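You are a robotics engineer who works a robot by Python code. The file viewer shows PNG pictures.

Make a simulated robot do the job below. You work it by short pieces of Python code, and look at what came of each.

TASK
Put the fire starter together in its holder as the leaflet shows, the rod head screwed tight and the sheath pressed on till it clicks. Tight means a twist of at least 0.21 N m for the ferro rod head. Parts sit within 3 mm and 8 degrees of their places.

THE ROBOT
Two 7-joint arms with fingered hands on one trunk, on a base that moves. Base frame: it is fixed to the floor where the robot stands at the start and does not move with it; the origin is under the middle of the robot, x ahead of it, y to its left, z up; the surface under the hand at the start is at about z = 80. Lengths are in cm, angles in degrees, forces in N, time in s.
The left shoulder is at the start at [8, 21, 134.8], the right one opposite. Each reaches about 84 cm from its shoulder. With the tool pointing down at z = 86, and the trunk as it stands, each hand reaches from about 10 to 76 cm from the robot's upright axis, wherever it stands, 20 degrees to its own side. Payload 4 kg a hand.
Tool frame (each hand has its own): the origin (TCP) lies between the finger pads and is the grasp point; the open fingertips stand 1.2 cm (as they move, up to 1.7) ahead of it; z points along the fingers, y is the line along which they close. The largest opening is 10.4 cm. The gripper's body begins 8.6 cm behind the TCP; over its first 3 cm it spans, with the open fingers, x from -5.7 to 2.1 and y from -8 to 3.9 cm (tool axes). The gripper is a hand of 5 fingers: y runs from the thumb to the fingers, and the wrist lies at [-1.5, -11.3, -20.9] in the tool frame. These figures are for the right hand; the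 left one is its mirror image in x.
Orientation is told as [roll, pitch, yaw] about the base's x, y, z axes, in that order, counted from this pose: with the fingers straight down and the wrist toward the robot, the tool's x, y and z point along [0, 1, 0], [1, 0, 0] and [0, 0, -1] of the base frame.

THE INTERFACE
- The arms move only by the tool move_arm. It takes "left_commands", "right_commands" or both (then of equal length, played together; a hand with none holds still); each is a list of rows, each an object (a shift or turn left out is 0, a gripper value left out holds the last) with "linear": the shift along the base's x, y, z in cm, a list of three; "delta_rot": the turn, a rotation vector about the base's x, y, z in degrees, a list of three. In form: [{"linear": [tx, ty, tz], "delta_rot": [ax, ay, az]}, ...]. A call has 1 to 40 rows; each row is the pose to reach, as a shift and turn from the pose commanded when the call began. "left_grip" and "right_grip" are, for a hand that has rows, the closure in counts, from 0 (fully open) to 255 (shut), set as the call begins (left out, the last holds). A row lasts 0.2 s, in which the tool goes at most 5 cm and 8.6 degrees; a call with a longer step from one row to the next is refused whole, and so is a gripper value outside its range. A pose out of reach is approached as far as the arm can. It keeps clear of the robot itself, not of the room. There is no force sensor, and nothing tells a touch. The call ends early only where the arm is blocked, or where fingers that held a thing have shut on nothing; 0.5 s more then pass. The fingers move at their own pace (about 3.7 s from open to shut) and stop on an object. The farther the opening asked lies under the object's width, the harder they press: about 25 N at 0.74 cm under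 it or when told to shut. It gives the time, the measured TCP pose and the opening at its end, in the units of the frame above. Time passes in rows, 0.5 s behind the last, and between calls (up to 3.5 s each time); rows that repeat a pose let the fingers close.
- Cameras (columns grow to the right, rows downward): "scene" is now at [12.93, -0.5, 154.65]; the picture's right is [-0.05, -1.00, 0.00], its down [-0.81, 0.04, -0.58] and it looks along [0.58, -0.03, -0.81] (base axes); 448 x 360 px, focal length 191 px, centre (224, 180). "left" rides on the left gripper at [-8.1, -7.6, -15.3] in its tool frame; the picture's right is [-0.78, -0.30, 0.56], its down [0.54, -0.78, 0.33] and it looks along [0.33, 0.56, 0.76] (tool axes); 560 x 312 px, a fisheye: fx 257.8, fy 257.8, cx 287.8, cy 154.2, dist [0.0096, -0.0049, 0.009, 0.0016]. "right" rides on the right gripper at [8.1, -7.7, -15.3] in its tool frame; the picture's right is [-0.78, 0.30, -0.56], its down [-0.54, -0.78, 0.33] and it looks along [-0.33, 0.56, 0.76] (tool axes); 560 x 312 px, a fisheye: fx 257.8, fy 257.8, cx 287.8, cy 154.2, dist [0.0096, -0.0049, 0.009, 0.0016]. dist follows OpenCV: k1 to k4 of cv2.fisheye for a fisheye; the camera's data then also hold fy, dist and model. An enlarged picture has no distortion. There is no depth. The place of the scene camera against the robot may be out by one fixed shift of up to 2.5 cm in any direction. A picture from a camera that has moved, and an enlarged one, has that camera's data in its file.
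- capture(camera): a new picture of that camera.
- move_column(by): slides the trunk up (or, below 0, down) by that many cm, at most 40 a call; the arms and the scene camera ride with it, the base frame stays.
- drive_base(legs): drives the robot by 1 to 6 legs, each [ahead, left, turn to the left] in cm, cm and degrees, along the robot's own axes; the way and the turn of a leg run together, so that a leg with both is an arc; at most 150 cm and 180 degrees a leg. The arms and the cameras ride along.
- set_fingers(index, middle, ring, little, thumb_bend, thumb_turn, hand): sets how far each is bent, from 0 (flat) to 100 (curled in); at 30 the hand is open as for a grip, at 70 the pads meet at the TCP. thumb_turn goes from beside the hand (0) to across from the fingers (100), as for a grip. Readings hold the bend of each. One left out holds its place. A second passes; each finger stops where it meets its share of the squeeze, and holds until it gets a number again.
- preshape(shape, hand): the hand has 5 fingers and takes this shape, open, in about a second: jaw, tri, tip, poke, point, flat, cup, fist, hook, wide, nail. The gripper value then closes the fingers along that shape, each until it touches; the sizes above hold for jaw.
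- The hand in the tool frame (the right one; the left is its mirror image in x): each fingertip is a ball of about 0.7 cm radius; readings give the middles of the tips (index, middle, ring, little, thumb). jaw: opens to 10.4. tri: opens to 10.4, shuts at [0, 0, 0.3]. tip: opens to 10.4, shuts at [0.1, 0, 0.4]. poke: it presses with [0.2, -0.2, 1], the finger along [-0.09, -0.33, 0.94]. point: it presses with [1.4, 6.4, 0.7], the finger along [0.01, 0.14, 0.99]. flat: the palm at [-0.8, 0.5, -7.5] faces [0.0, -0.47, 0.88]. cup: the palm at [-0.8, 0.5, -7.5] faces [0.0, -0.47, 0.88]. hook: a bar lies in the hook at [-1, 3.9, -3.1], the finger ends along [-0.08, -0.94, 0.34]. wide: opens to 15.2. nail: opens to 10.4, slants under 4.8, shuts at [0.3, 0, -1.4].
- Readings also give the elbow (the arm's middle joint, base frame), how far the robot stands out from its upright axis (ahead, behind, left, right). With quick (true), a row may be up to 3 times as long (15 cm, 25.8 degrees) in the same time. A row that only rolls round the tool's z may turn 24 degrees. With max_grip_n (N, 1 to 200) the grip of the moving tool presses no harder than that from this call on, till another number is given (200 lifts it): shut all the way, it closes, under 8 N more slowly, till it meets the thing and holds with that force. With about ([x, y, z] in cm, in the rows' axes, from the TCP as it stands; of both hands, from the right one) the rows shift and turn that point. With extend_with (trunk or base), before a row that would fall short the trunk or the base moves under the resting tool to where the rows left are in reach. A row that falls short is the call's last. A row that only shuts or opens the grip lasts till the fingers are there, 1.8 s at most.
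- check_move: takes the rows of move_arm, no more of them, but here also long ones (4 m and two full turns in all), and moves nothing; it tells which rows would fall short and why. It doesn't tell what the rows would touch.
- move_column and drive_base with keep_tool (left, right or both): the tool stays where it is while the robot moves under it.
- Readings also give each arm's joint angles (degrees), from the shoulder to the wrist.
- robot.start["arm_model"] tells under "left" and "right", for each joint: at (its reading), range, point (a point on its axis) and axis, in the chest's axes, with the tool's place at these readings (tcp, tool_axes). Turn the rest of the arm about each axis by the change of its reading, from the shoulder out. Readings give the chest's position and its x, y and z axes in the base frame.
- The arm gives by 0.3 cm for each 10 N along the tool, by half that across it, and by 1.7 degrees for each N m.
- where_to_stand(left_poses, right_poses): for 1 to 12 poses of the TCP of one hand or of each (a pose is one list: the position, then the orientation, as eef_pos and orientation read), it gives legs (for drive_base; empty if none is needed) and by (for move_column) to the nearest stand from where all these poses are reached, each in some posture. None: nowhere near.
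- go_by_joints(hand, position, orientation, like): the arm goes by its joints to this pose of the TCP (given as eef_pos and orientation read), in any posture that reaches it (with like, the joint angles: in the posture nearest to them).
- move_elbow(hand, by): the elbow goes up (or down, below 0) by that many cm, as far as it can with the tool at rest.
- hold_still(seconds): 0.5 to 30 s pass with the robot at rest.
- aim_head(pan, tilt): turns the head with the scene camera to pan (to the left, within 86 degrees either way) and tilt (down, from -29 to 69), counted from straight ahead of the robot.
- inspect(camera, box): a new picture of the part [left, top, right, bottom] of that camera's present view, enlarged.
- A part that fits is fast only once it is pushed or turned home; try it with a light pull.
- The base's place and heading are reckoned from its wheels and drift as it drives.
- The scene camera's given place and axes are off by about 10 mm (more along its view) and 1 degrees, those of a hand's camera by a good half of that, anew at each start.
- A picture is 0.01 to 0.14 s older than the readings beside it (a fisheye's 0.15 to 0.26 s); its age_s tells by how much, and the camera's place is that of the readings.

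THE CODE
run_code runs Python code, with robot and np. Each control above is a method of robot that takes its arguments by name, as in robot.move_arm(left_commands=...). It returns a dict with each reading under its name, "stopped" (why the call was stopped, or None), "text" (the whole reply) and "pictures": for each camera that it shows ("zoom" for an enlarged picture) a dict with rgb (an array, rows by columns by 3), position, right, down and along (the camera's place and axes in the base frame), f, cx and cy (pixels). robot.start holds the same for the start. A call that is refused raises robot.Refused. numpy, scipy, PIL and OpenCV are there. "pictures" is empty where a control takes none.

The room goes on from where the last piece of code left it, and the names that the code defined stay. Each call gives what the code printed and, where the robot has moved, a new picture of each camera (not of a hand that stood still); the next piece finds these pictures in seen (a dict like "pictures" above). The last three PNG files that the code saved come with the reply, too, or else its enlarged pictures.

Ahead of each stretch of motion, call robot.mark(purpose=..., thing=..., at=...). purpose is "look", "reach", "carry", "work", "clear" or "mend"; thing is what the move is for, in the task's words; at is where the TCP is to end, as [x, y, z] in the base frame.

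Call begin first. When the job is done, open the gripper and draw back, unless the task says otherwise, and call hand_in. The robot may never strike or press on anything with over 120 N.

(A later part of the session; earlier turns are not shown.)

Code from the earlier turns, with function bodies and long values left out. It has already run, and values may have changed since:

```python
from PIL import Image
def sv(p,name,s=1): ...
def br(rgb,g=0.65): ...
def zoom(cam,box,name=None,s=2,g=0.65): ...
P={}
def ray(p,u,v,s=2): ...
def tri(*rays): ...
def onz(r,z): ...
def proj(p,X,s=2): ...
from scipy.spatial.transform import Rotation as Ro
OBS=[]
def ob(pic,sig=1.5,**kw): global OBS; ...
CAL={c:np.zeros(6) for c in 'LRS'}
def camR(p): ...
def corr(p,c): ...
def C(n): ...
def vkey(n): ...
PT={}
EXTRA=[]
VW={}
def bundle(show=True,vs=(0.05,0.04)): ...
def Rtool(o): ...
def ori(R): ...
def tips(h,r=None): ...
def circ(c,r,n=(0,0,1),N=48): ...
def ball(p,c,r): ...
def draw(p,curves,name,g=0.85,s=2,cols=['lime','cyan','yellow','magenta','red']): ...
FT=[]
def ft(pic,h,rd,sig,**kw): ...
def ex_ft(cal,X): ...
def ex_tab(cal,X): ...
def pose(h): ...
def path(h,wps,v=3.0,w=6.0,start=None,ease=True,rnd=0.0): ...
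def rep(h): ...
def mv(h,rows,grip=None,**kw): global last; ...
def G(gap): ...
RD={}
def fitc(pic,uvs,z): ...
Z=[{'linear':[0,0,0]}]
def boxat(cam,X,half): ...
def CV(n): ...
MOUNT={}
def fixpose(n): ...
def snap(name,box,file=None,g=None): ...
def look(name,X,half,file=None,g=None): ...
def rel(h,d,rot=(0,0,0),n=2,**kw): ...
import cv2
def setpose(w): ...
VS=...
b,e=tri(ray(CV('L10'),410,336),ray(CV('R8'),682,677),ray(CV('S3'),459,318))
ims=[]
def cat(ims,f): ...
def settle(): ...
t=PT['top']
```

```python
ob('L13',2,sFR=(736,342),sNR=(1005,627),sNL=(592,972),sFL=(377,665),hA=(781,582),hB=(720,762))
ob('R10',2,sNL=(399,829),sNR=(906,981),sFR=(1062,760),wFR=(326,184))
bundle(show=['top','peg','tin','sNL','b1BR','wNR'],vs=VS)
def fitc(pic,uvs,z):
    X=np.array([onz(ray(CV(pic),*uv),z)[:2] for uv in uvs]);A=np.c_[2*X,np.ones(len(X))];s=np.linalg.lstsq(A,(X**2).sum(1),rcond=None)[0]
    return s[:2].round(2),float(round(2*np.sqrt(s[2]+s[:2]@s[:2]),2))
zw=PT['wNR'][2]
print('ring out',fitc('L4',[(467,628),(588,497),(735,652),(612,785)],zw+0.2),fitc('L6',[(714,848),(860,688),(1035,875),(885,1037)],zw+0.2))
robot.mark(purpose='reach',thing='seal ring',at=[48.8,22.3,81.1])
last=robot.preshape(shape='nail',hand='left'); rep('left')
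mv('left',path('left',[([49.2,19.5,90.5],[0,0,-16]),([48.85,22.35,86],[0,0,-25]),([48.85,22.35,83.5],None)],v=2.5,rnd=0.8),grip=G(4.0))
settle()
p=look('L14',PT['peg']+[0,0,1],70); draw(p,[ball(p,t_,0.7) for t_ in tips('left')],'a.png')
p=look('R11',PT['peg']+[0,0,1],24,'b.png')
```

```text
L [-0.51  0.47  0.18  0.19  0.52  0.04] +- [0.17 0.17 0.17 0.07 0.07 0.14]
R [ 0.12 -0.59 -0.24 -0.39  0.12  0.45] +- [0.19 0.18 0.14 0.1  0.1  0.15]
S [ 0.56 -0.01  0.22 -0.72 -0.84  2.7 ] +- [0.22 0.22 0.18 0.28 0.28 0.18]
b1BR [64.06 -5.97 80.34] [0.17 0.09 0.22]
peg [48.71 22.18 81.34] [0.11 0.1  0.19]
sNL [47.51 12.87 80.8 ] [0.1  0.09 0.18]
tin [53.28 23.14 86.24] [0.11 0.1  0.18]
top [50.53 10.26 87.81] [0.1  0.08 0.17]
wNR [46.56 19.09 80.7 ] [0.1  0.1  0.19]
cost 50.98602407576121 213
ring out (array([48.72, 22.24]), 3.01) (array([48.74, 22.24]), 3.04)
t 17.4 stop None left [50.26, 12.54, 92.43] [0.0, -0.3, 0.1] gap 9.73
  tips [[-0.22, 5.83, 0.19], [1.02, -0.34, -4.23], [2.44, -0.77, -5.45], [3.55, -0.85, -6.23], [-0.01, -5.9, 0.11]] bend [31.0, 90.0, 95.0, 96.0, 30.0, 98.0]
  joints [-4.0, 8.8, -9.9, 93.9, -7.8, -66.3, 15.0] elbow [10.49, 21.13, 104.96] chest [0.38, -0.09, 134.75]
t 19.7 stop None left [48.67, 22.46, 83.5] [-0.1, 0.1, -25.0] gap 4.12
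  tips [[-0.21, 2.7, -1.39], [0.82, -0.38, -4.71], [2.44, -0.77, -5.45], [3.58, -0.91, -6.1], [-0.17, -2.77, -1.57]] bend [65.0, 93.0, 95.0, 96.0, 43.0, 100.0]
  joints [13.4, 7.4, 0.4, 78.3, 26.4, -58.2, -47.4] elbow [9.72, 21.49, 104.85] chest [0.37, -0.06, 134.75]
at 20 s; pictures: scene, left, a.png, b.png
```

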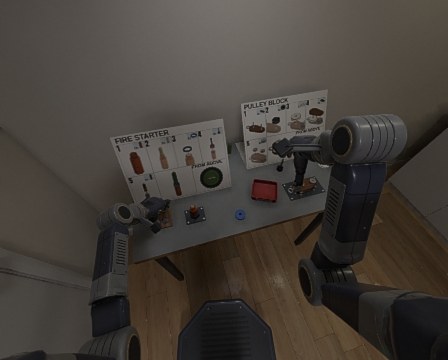

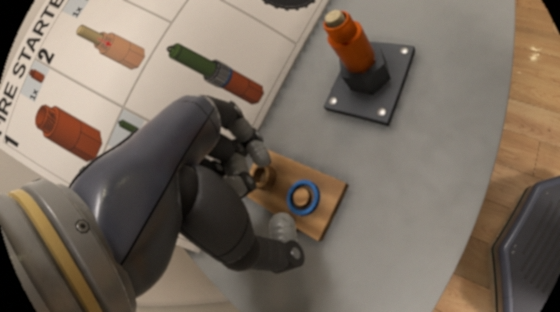

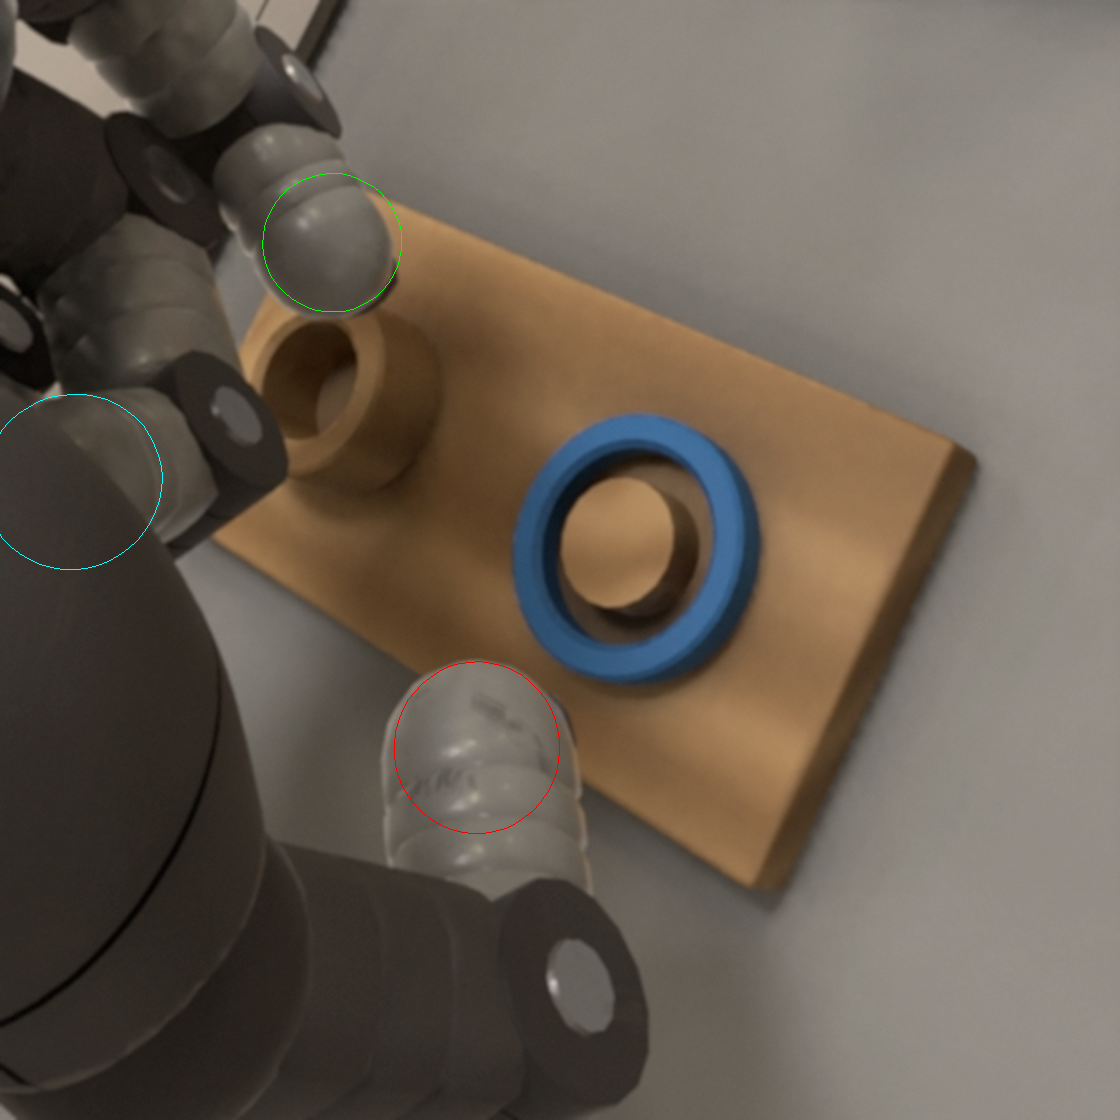

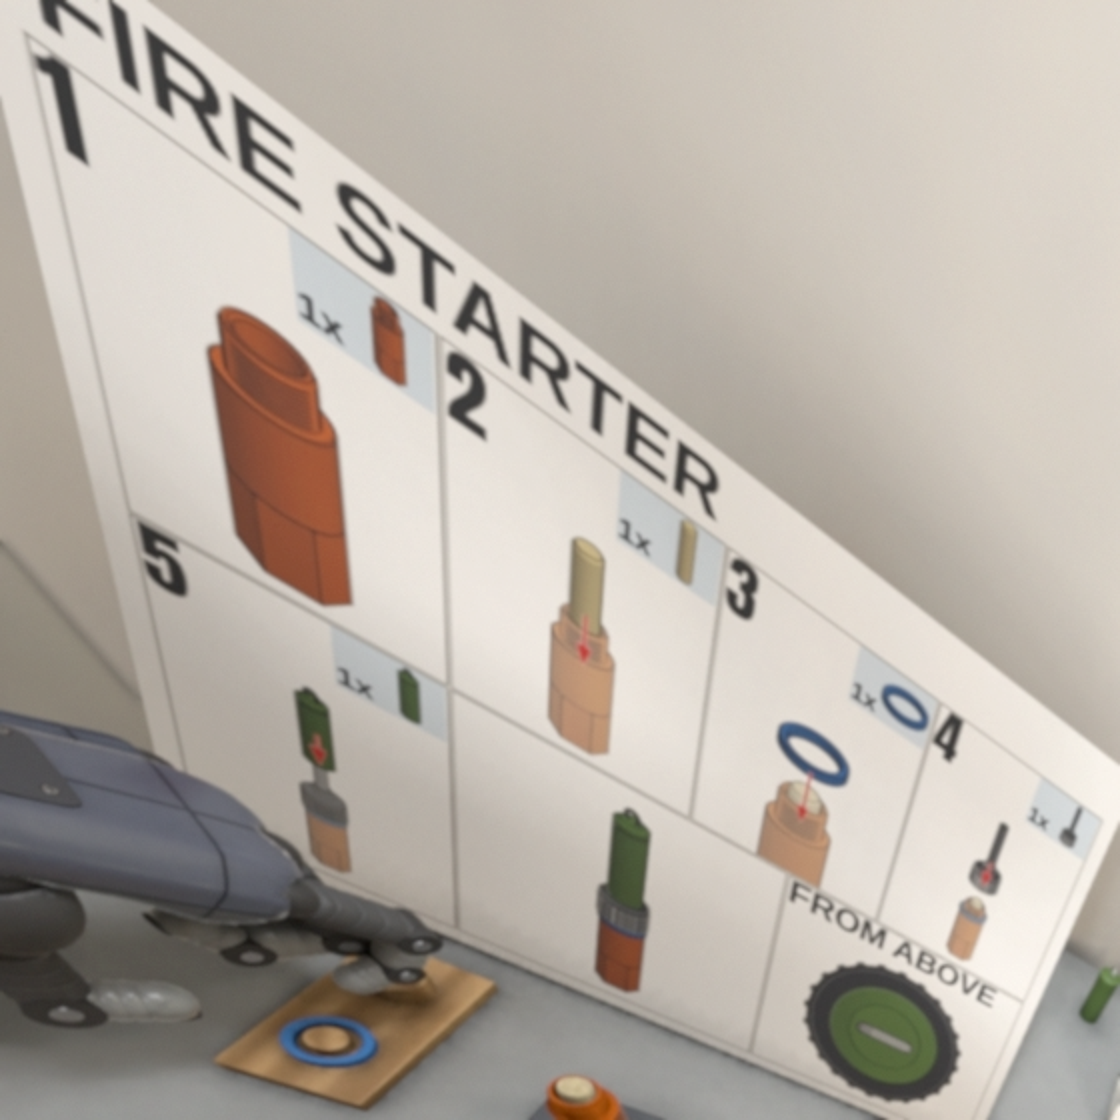

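```python
p=look('L15',PT['peg']+[0,0,1],70,'a.png'); print(P['L14']['raw'][0],P['L15']['raw'][0],P['L15']['position'])
p=snap('L16',[315,2,425,130],'b.png')
p=snap('R12',[12,70,58,122],'c.png')
```

```text
[38.49 18.22 98.79] [38.49 18.22 98.79] [38.22  18.23  98.903]
at 20 s; pictures: a.png, b.png, c.png
```

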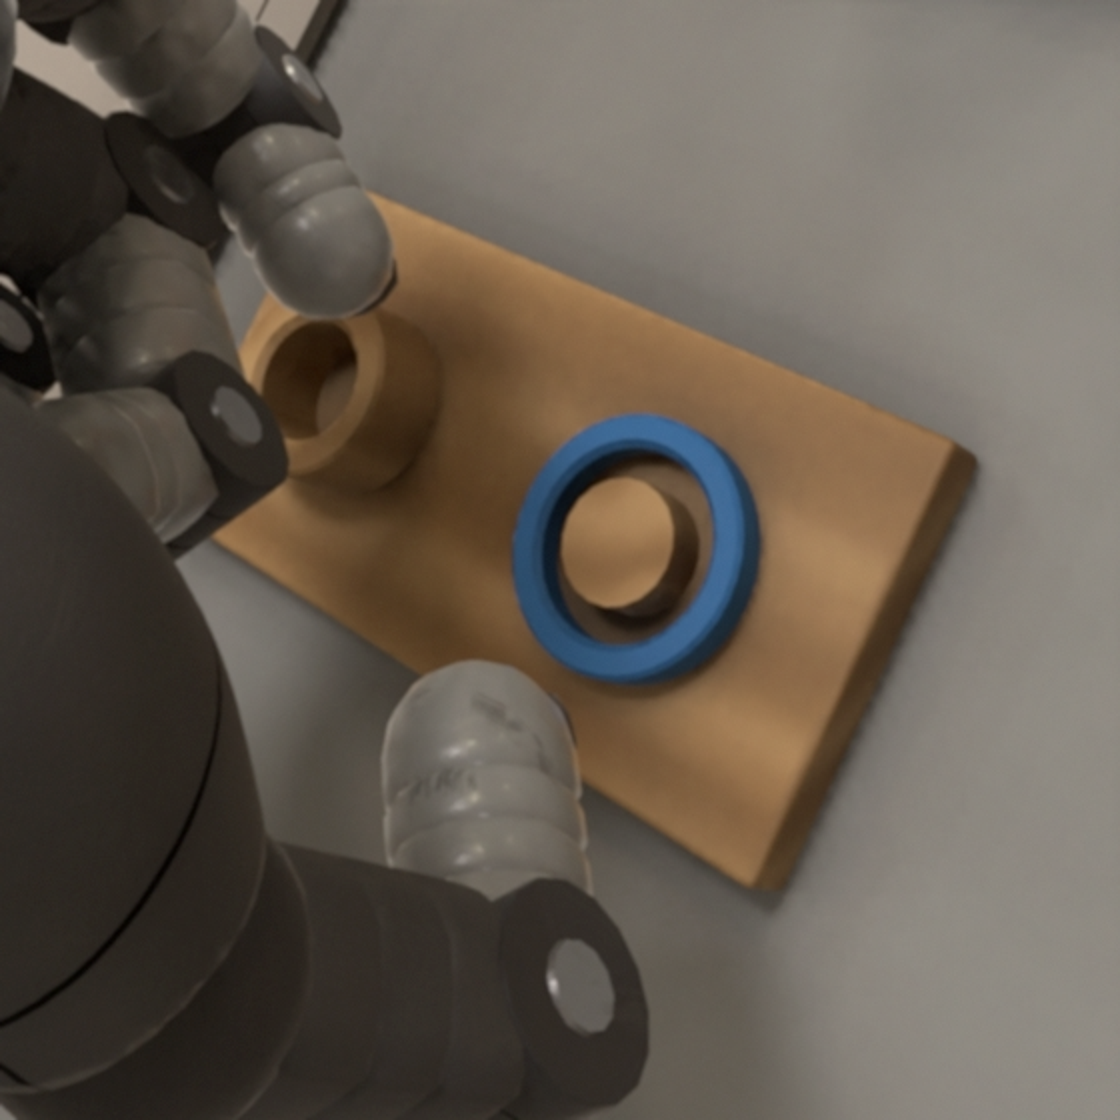

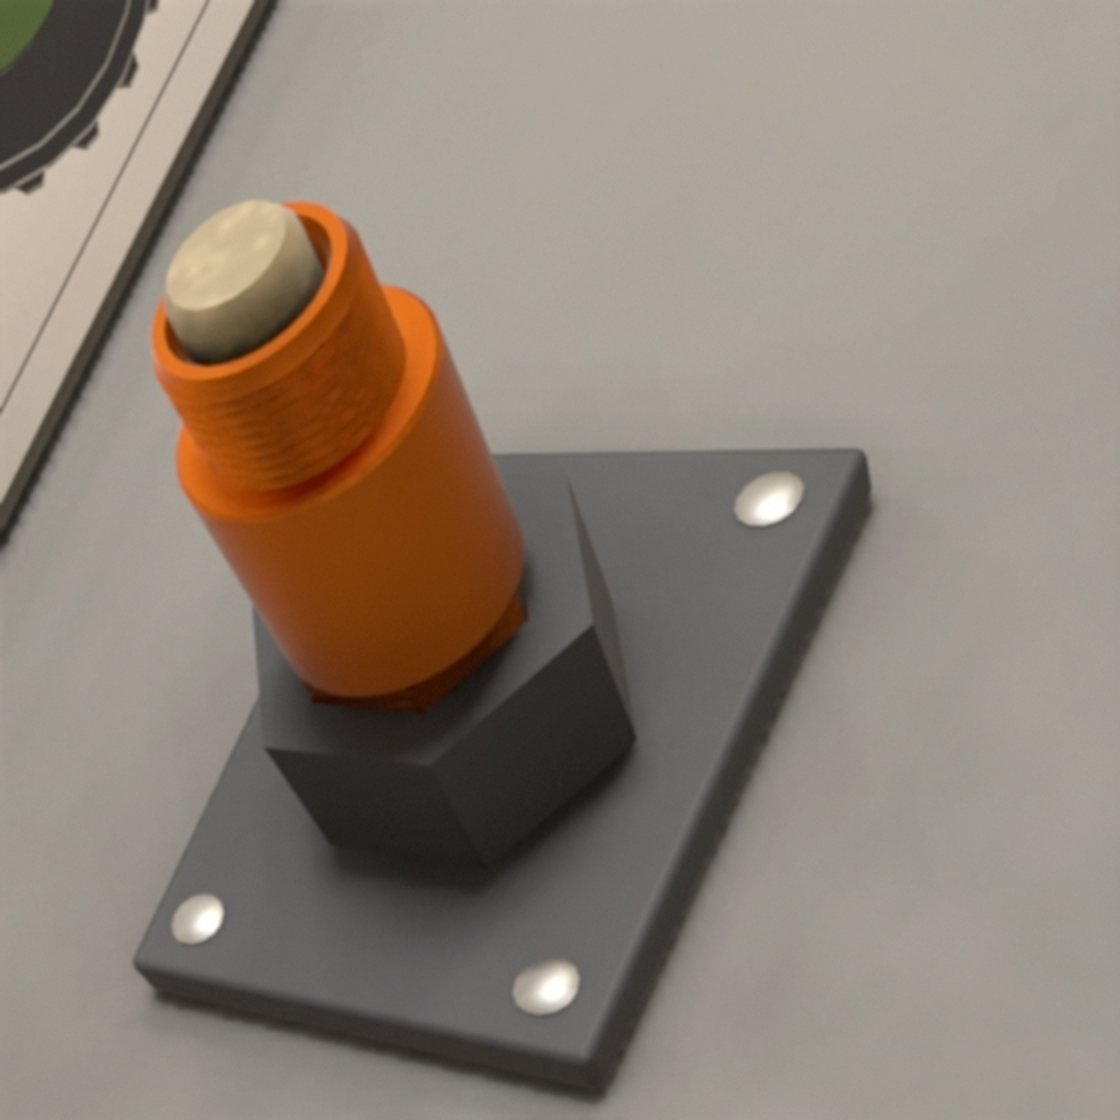

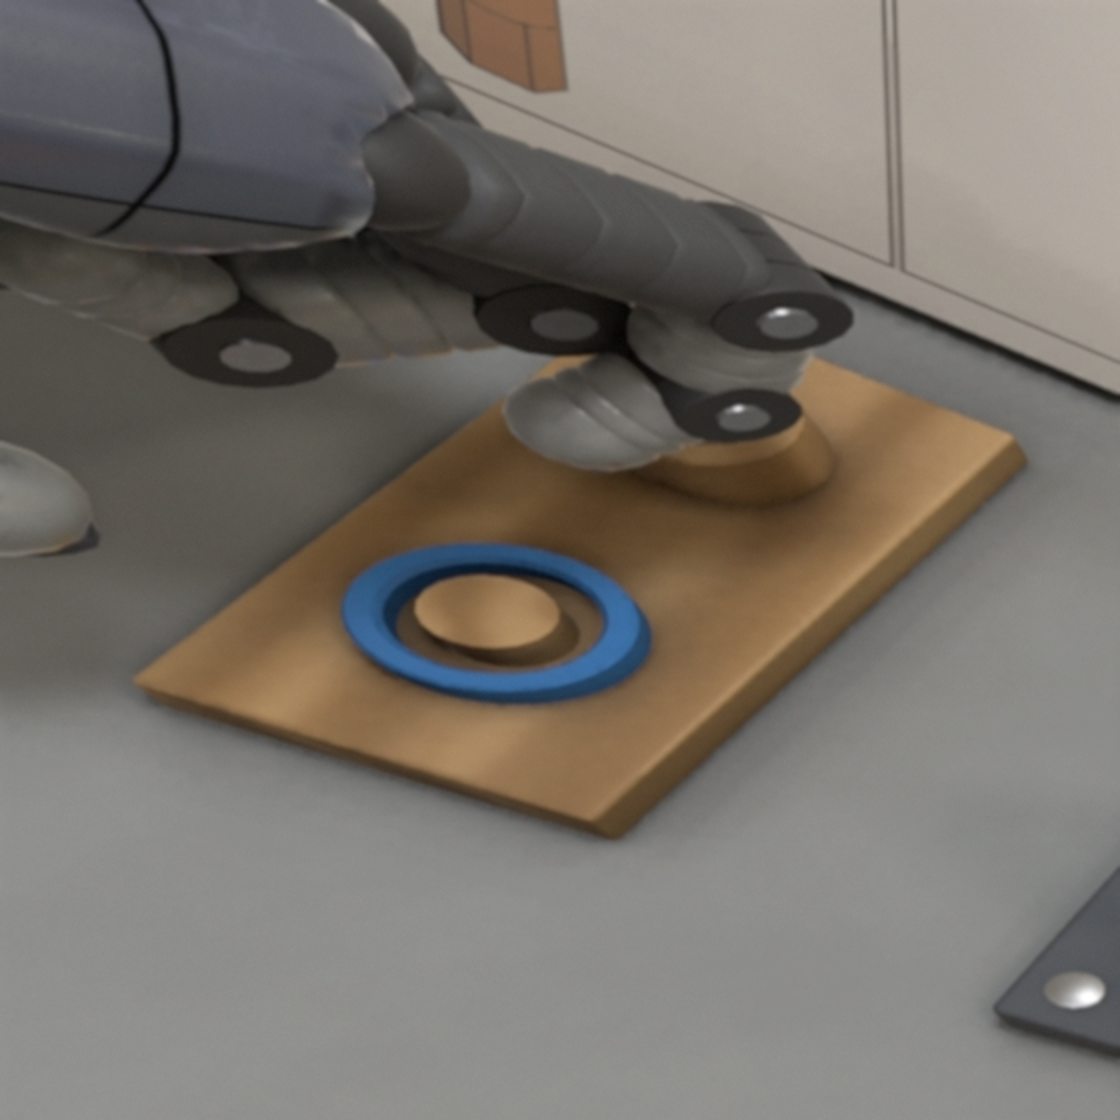

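```python
ob('L15',2,peg=(617,542),wNR=(952,441),wNL=(753,889))
ob('L16',2,sFL=(198,918),sNL=(546,987),sNR=(769,499),hB=(592,627),hC=(430,765),top=(254,291))
ft('L15','left',last,10,i=(323,246),t=(478,747))
setpose(0.7); VW.clear()
# fingertips are fixed to the camera: keep them in the frame of the TCP reading
FTC=[]
def refit_ft():
    FTC.clear()
    for pc,T,uv,sg in FT:
        h={'L':'left','R':'right'}[pc[0]]; r=RD[pc]; Rt=Rtool(r[h+'_orientation']); p=dict(P[pc])
        p['position']=np.array(r[h+'_eef_pos'])+Rt@MOUNT[pc[0]][0]; p['right'],p['down'],p['along']=(Rt@MOUNT[pc[0]][1]).T
        FTC.append((pc[0],p,T,uv,sg))
def ex_ft(cal,X): return np.concatenate([(proj(corr(p,cal[c]),T)-uv)/sg for c,p,T,uv,sg in FTC])
refit_ft(); EXTRA[:]=[ex_ft,ex_tab]
bundle(show=['top','peg','tin','sNL','b1BR','wNR','wNL'],vs=VS)
def vtcp(n):
    c=n[0]; p=CV(n); R1=camR(p)@Ro.from_rotvec(np.radians(CAL[c][:3])).as_matrix().T; Rt=R1@MOUNT[c][1].T
    return p['position']-R1@CAL[c][3:]-Rt@MOUNT[c][0],Rt
for n in('L0','L4','L6','L10','L12','L13','L15'):
    a,Rt=vtcp(n); print(n,'TCP by vision',a.round(2),ori(Rt).round(2),'read',RD[n]['left_eef_pos'],RD[n]['left_orientation'])
zw=PT['wNR'][2]
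print('ring',fitc('L15',[(513,555),(640,414),(760,540),(630,683)],zw+0.2),fitc('L6',[(714,848),(860,688),(1035,875),(885,1037)],zw+0.2))
a,Rt=vtcp('L15'); T=a+np.array(last['left_fingertips'])@Rt.T; print(T[0],T[4],(T[0]+T[4])/2)
t=PT['top']
draw(CV('L16'),[circ(t,0.81),circ(t-[0,0,.1],1.03),circ(t-[0,0,1.5],1.03),circ(t-[0,0,1.5],1.38)],'a.png')
c=np.r_[fitc('L15',[(513,555),(640,414),(760,540),(630,683)],zw+0.2)[0],zw]
draw(CV('L15'),[circ(c+[0,0,.05],1.5),circ(c+[0,0,.35],1.5),circ(c+[0,0,.35],1.1)],'b.png')
```

```text
L [-0.41  0.53  0.12  0.17  0.55  0.07] +- [0.16 0.16 0.16 0.06 0.07 0.12]
R [ 0.16 -0.53 -0.16 -0.39  0.14  0.47] +- [0.19 0.18 0.13 0.1  0.1  0.14]
S [ 0.62  0.03  0.22 -0.74 -0.77  2.6 ] +- [0.22 0.21 0.18 0.28 0.27 0.18]
b1BR [64.18 -6.02 80.2 ] [0.16 0.09 0.2 ]
peg [48.78 22.21 81.19] [0.1  0.08 0.16]
sNL [47.59 12.88 80.63] [0.09 0.07 0.16]
tin [53.38 23.19 86.08] [0.1  0.09 0.16]
top [50.62 10.27 87.63] [0.09 0.06 0.14]
wNL [45.54 24.   80.51] [0.09 0.09 0.16]
wNR [46.65 19.13 80.51] [0.09 0.08 0.16]
cost 63.4031164086696 235
L0 TCP by vision [ 42.54  20.   113.15] [-0.04  0.05 -0.01] read [42.6, 19.94, 113.2] [-0.1, 0.0, 0.0]
L4 TCP by vision [53.31 22.91 89.87] [-0.06  0.1  -0.03] read [53.16, 22.82, 89.99] [0.0, 0.1, -0.1]
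L6 TCP by vision [53.22 23.07 85.88] [-0.09  0.07 -0.04] read [53.18, 23.0, 86.06] [-0.1, 0.1, 0.0]
L10 TCP by vision [50.3   9.77 93.52] [ 0.04 -0.15  0.04] read [50.45, 9.67, 93.68] [0.0, -0.3, 0.1]
L12 TCP by vision [50.72 10.18 91.89] [-0.02 -0.22  0.1 ] read [50.66, 10.13, 91.68] [0.0, -0.2, 0.1]
L13 TCP by vision [50.36 12.12 92.24] [-0.35 -0.39 -0.15] read [50.22, 12.55, 92.44] [-0.1, -0.3, 0.0]
L15 TCP by vision [48.85 22.46 83.61] [ -0.23   0.08 -24.99] read [48.67, 22.46, 83.5] [-0.1, 0.1, -25.0]
ring (array([48.91, 22.21]), 3.08) (array([48.82, 22.28]), 3.05)
[51.215 21.137 84.996] [46.274 23.485 85.184] [48.745 22.311 85.09 ]
at 20 s; pictures: a.png, b.png
```

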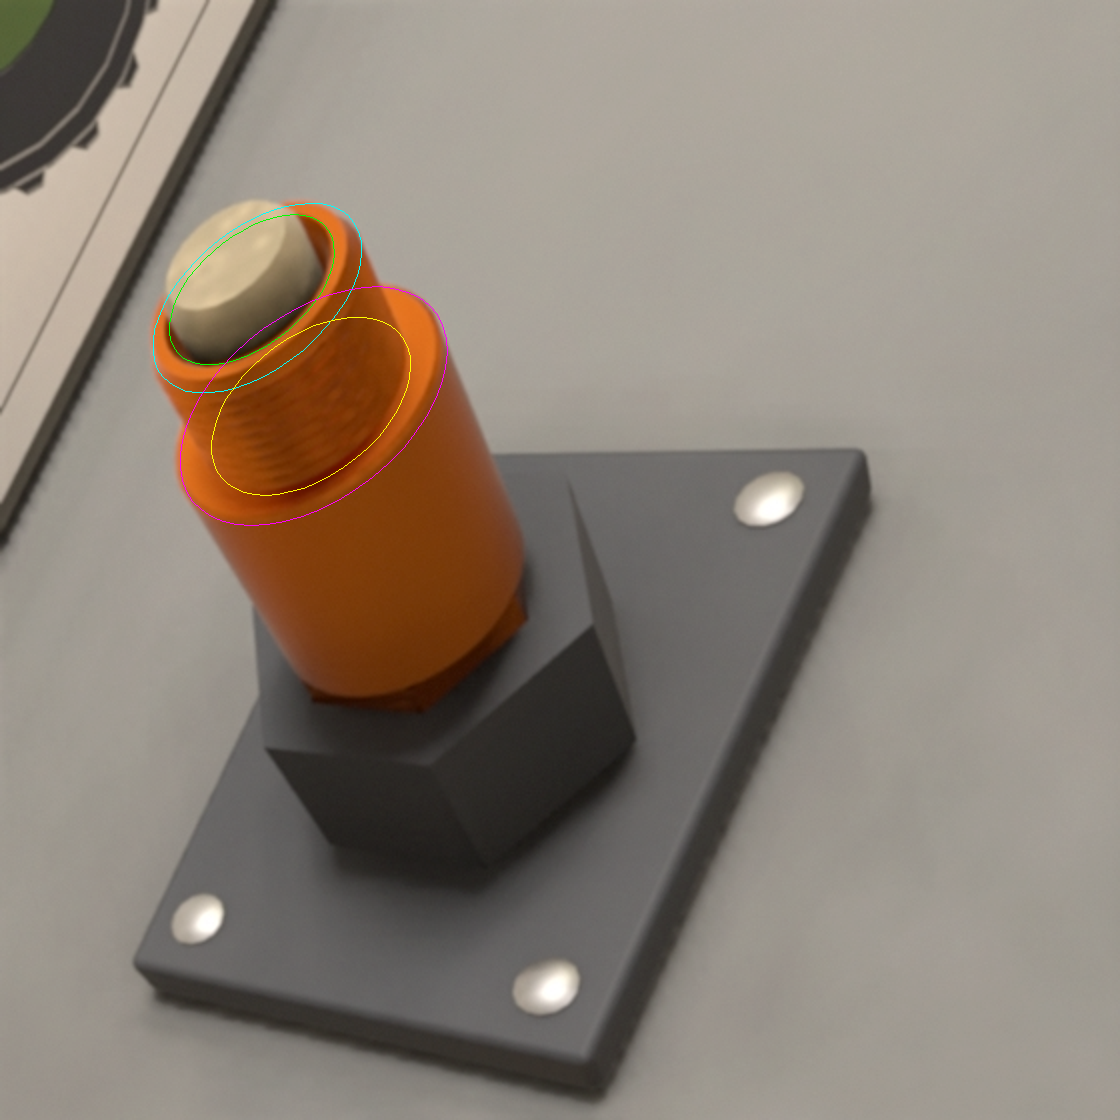

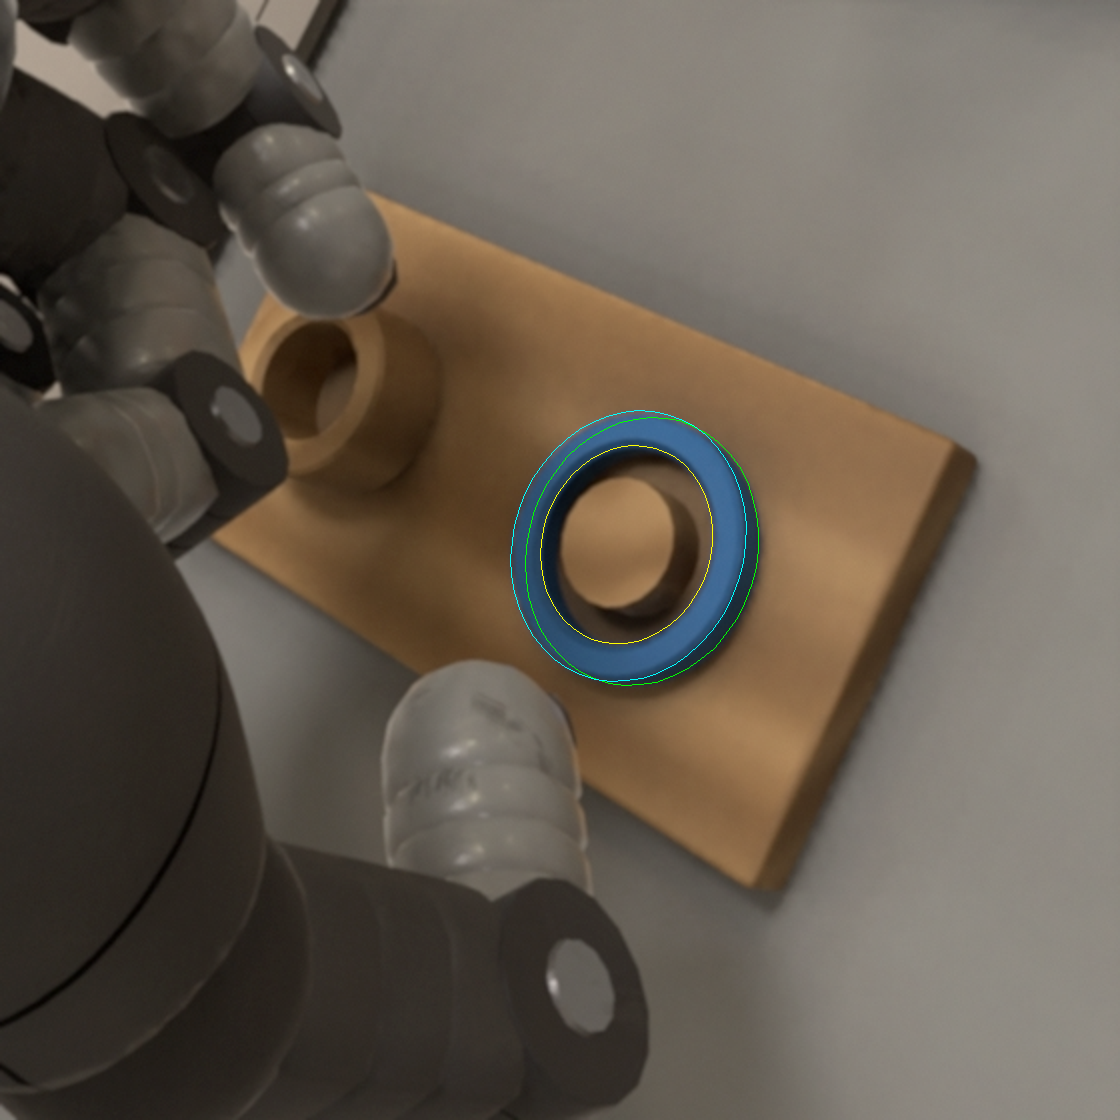

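```python
last=robot.hold_still(seconds=0.5); rep('left')
bx=None
p=look('L17',PT['peg']+[0,0,1],70,'a.png'); print(P['L17']['raw'][0],P['L17']['position'],P['L17']['age_s'])
p=snap('L18',[315,2,425,130],'b.png')
a=cv2.cvtColor(P['L16']['rgb'],cv2.COLOR_RGB2GRAY).astype(np.float32);b=cv2.cvtColor(P['L18']['rgb'],cv2.COLOR_RGB2GRAY).astype(np.float32)
print(cv2.phaseCorrelate(a,b))
```

```text
t 20.2 stop None left [48.67, 22.46, 83.52] [-0.1, 0.1, -25.0] gap 4.12
  tips [[-0.13, 2.69, -1.43], [0.82, -0.38, -4.71], [2.44, -0.77, -5.45], [3.58, -0.91, -6.1], [-0.17, -2.77, -1.57]] bend [65.0, 93.0, 95.0, 96.0, 43.0, 100.0]
  joints [13.4, 7.4, 0.4, 78.4, 26.3, -58.2, -47.3] elbow [9.72, 21.49, 104.85] chest [0.37, -0.06, 134.75]
[38.48 18.2  98.81] [38.22  18.23  98.923] 0.21
((-0.4923078968885193, 0.1446312398710461), 0.1754291549233007)
at 20 s; pictures: scene, a.png, b.png
```

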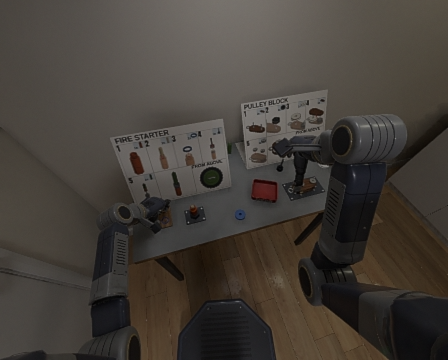

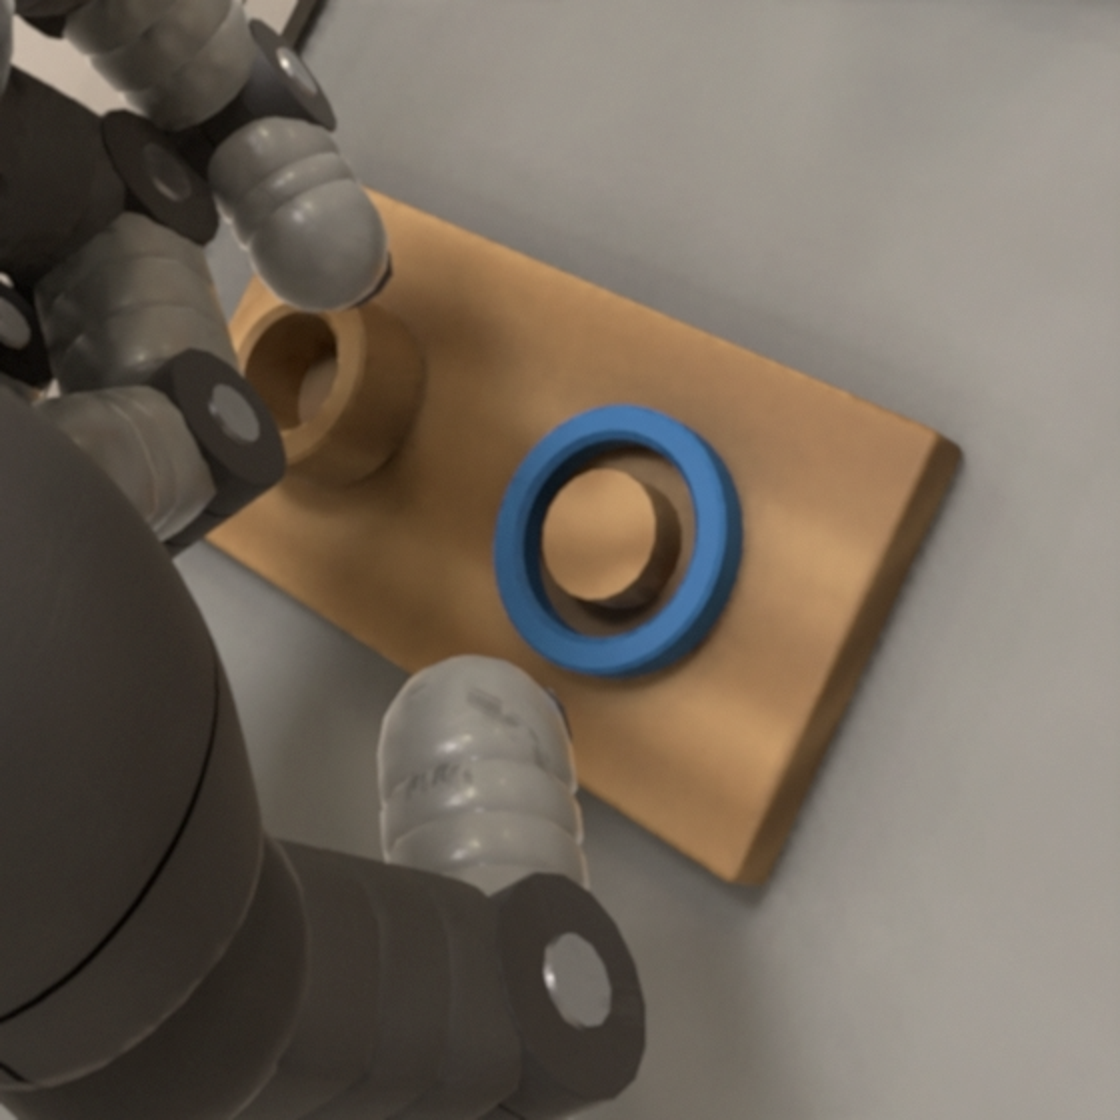

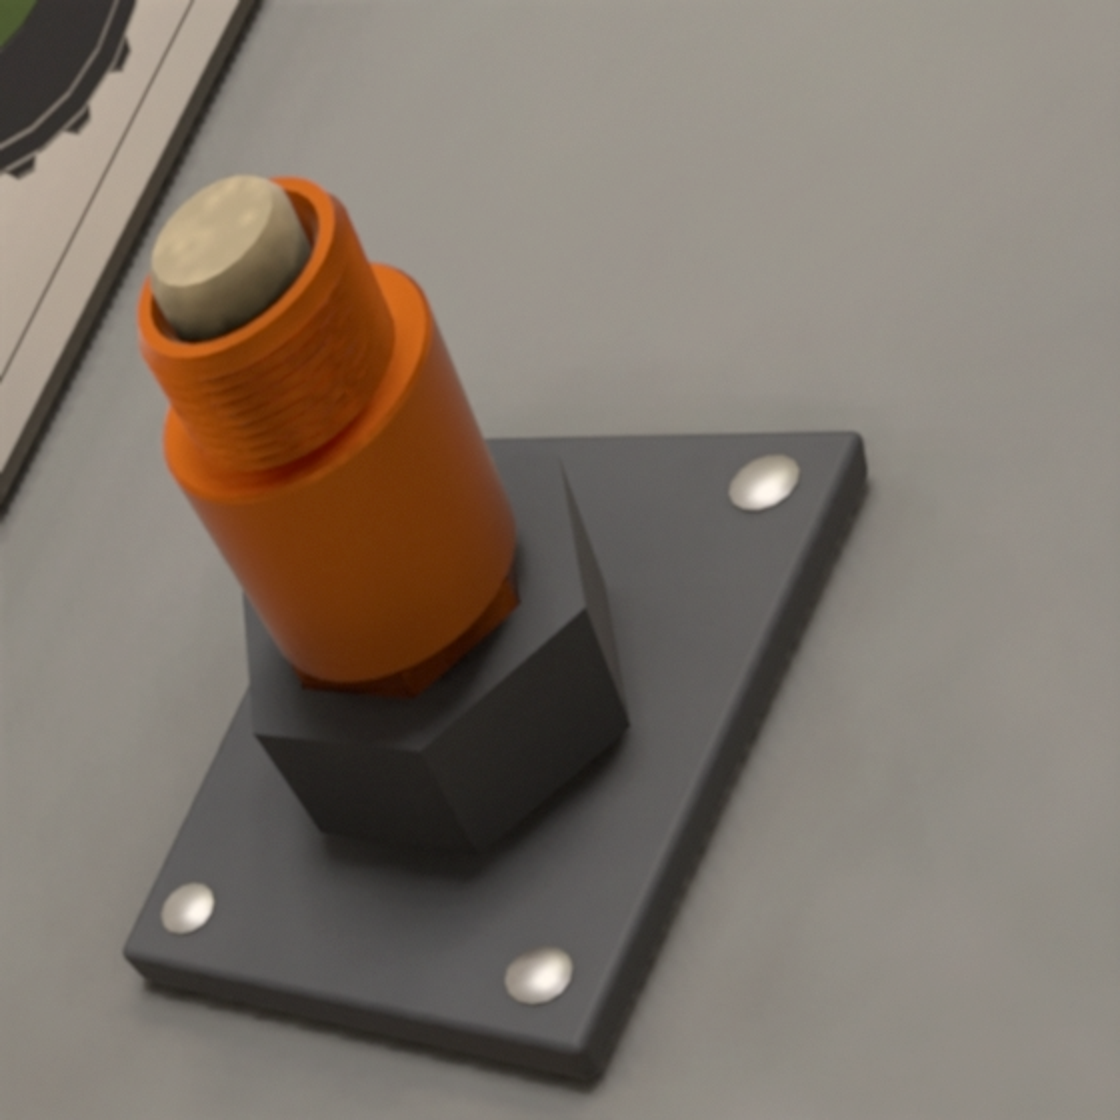

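```python
OBS[:]=[o for o in OBS if o[0] not in('L12','L13','L15','L16')]
ob('L17',2,peg=(599,534),wNR=(936,432),wNL=(731,884))
ob('L18',2,sFL=(188,907),sNL=(539,975),sNR=(764,482),hB=(585,610),hC=(420,753),top=(241,267))
FT[:]=[f for f in FT if f[0]!='L15']; ft('L17','left',last,10,i=(317,239),t=(473,742)); refit_ft()
setpose(0.5); VW.clear()
bundle(show=['top','peg','tin','sNL','b1BR','wNR','wNL'],vs=VS)
for n in('L0','L4','L6','L10','L17'):
    a,Rt=vtcp(n); print(n,'TCP by vision',a.round(2),ori(Rt).round(2),'read',RD[n]['left_eef_pos'],RD[n]['left_orientation'])
zw=PT['wNR'][2]
print('ring',fitc('L17',[(495,548),(623,405),(743,530),(610,676)],zw+0.2),fitc('L6',[(714,848),(860,688),(1035,875),(885,1037)],zw+0.2))
a,Rt=vtcp('L17'); T=a+np.array(last['left_fingertips'])@Rt.T; print(T[0],T[4],(T[0]+T[4])/2)
```

```text
L [-0.45  0.55  0.1   0.15  0.57  0.16] +- [0.15 0.16 0.16 0.06 0.07 0.13]
R [ 0.17 -0.55 -0.19 -0.38  0.13  0.49] +- [0.19 0.18 0.13 0.1  0.1  0.14]
S [ 0.63  0.04  0.21 -0.77 -0.8   2.68] +- [0.22 0.22 0.18 0.28 0.27 0.18]
b1BR [64.18 -6.01 80.29] [0.16 0.09 0.2 ]
peg [48.8  22.17 81.27] [0.1  0.08 0.16]
sNL [47.6  12.86 80.72] [0.09 0.07 0.15]
tin [53.38 23.15 86.17] [0.1  0.09 0.16]
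top [50.63 10.26 87.7 ] [0.09 0.06 0.14]
wNL [45.56 23.96 80.61] [0.09 0.09 0.16]
wNR [46.66 19.1  80.61] [0.09 0.08 0.16]
cost 41.19938097417155 211
L0 TCP by vision [ 42.56  19.95 113.2 ] [-0.05  0.02 -0.03] read [42.6, 19.94, 113.2] [-0.1, 0.0, 0.0]
L4 TCP by vision [53.3  22.84 89.98] [-0.07  0.06 -0.04] read [53.16, 22.82, 89.99] [0.0, 0.1, -0.1]
L6 TCP by vision [53.21 23.   85.99] [-0.12  0.05 -0.05] read [53.18, 23.0, 86.06] [-0.1, 0.1, 0.0]
L10 TCP by vision [50.31  9.73 93.61] [ 0.07 -0.16  0.05] read [50.45, 9.67, 93.68] [0.0, -0.3, 0.1]
L17 TCP by vision [48.81 22.39 83.45] [ -0.24   0.09 -24.93] read [48.67, 22.46, 83.52] [-0.1, 0.1, -25.0]
ring (array([48.9 , 22.16]), 3.07) (array([48.84, 22.24]), 3.04)
[51.202 21.148 84.872] [46.235 23.413 85.021] [48.719 22.28  84.946]
at 20 s; pictures: none, as the robot has not moved
```

```python
robot.mark(purpose='reach',thing='seal ring',at=[48.9,22.3,79.9])
mv('left',[{'linear':[0.08,-0.05,-1.0]},{'linear':[0.12,-0.09,-2.2]},{'linear':[0.12,-0.09,-3.1]},{'linear':[0.12,-0.09,-3.45]},{'linear':[0.12,-0.09,-3.62]}])
mv('left',Z,grip=255,max_grip_n=5)
p=snap('L19',[215,125,345,255],'a.png')
p=snap('R13',[12,70,58,122],'c.png')
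```

```text
t 21.5 stop None left [49.09, 22.3, 80.11] [0.0, -0.2, -24.9] gap 4.12
  tips [[-0.22, 2.65, -1.6], [0.82, -0.38, -4.71], [2.44, -0.77, -5.45], [3.58, -0.91, -6.1], [-0.17, -2.77, -1.57]] bend [65.0, 93.0, 95.0, 96.0, 43.0, 100.0]
  joints [13.2, 8.1, 0.4, 70.9, 28.5, -52.0, -50.9] elbow [10.34, 21.46, 104.61] chest [0.34, -0.08, 134.76]
t 23.0 stop None left [49.09, 22.35, 80.12] [0.0, -0.1, -24.9] gap 2.42
  tips [[-0.37, 1.81, -1.36], [0.88, -0.4, -5.08], [2.55, -0.68, -5.98], [3.59, -0.79, -6.57], [-0.18, -2.02, -1.45]] bend [72.0, 96.0, 98.0, 99.0, 50.0, 100.0]
  joints [13.2, 8.1, 0.4, 70.9, 28.4, -52.0, -50.9] elbow [10.34, 21.46, 104.61] chest [0.25, -0.05, 134.7]
at 23 s; pictures: scene, left, a.png, c.png
```

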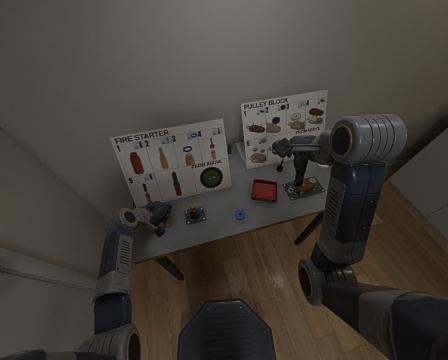

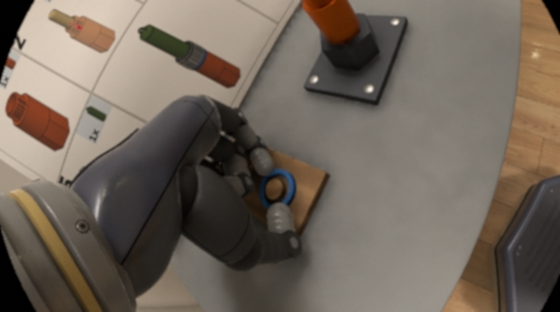

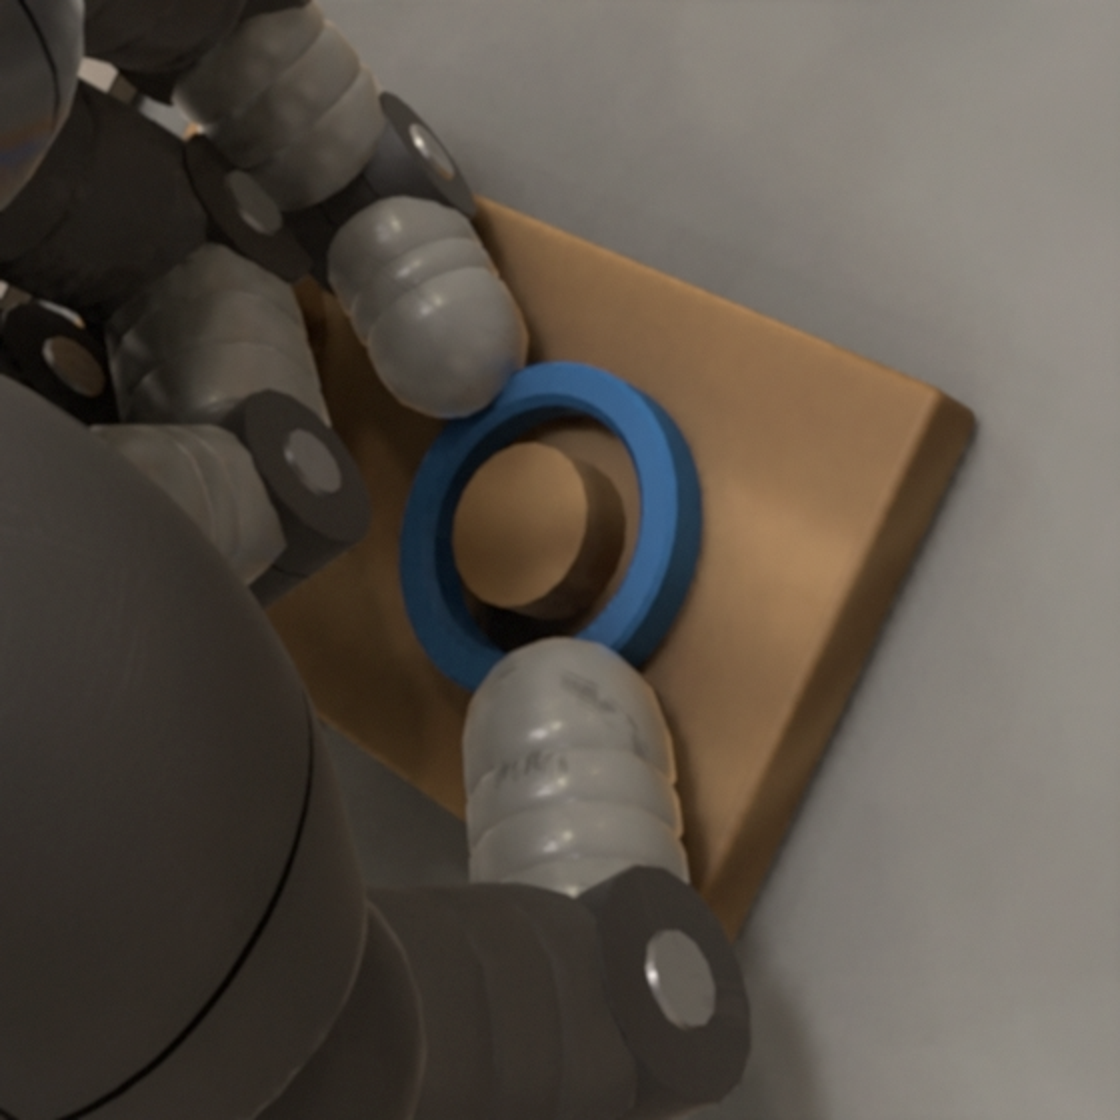

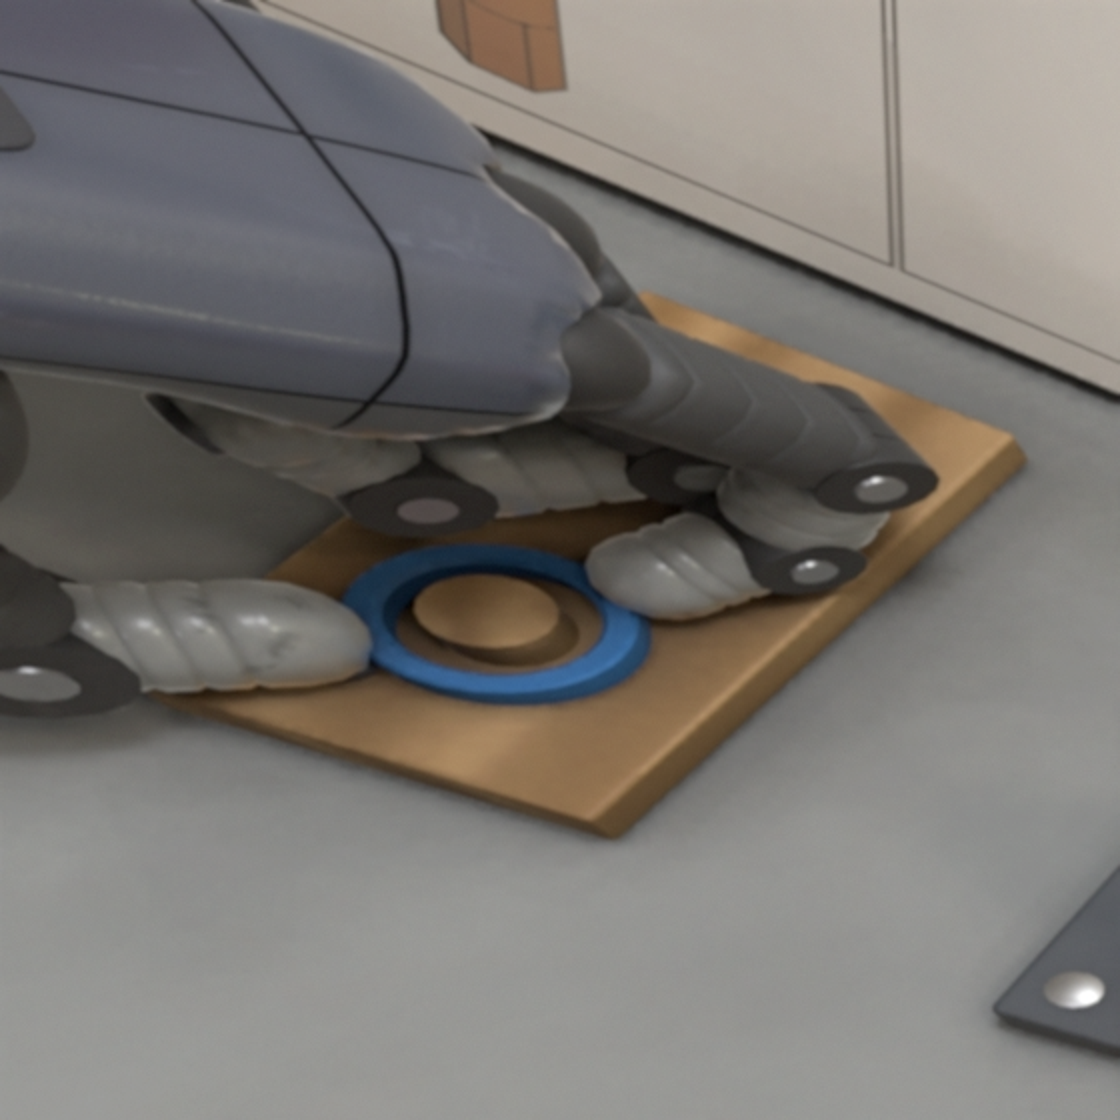

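```python
robot.mark(purpose='carry',thing='seal ring',at=[50.8,10.4,85.9])
mv('left',[{'linear':[0,0,z]} for z in (0.5,1.3,2.1)])
p=snap('L20',[215,125,345,255],'a.png')
p=snap('R14',[12,70,58,122],'c.png')
```

```text
t 24.0 stop None left [49.19, 22.38, 81.95] [0.0, 0.1, -25.0] gap 2.32
  tips [[-0.3, 1.9, -1.37], [0.86, -0.36, -5.75], [2.5, -0.62, -6.42], [3.8, -0.56, -6.93], [-0.24, -2.0, -1.51]] bend [72.0, 99.0, 100.0, 100.0, 50.0, 100.0]
  joints [13.2, 7.8, 0.4, 75.0, 27.0, -55.4, -48.6] elbow [10.17, 21.46, 104.89] chest [0.29, -0.05, 134.69]
at 24 s; pictures: scene, left, a.png, c.png
```

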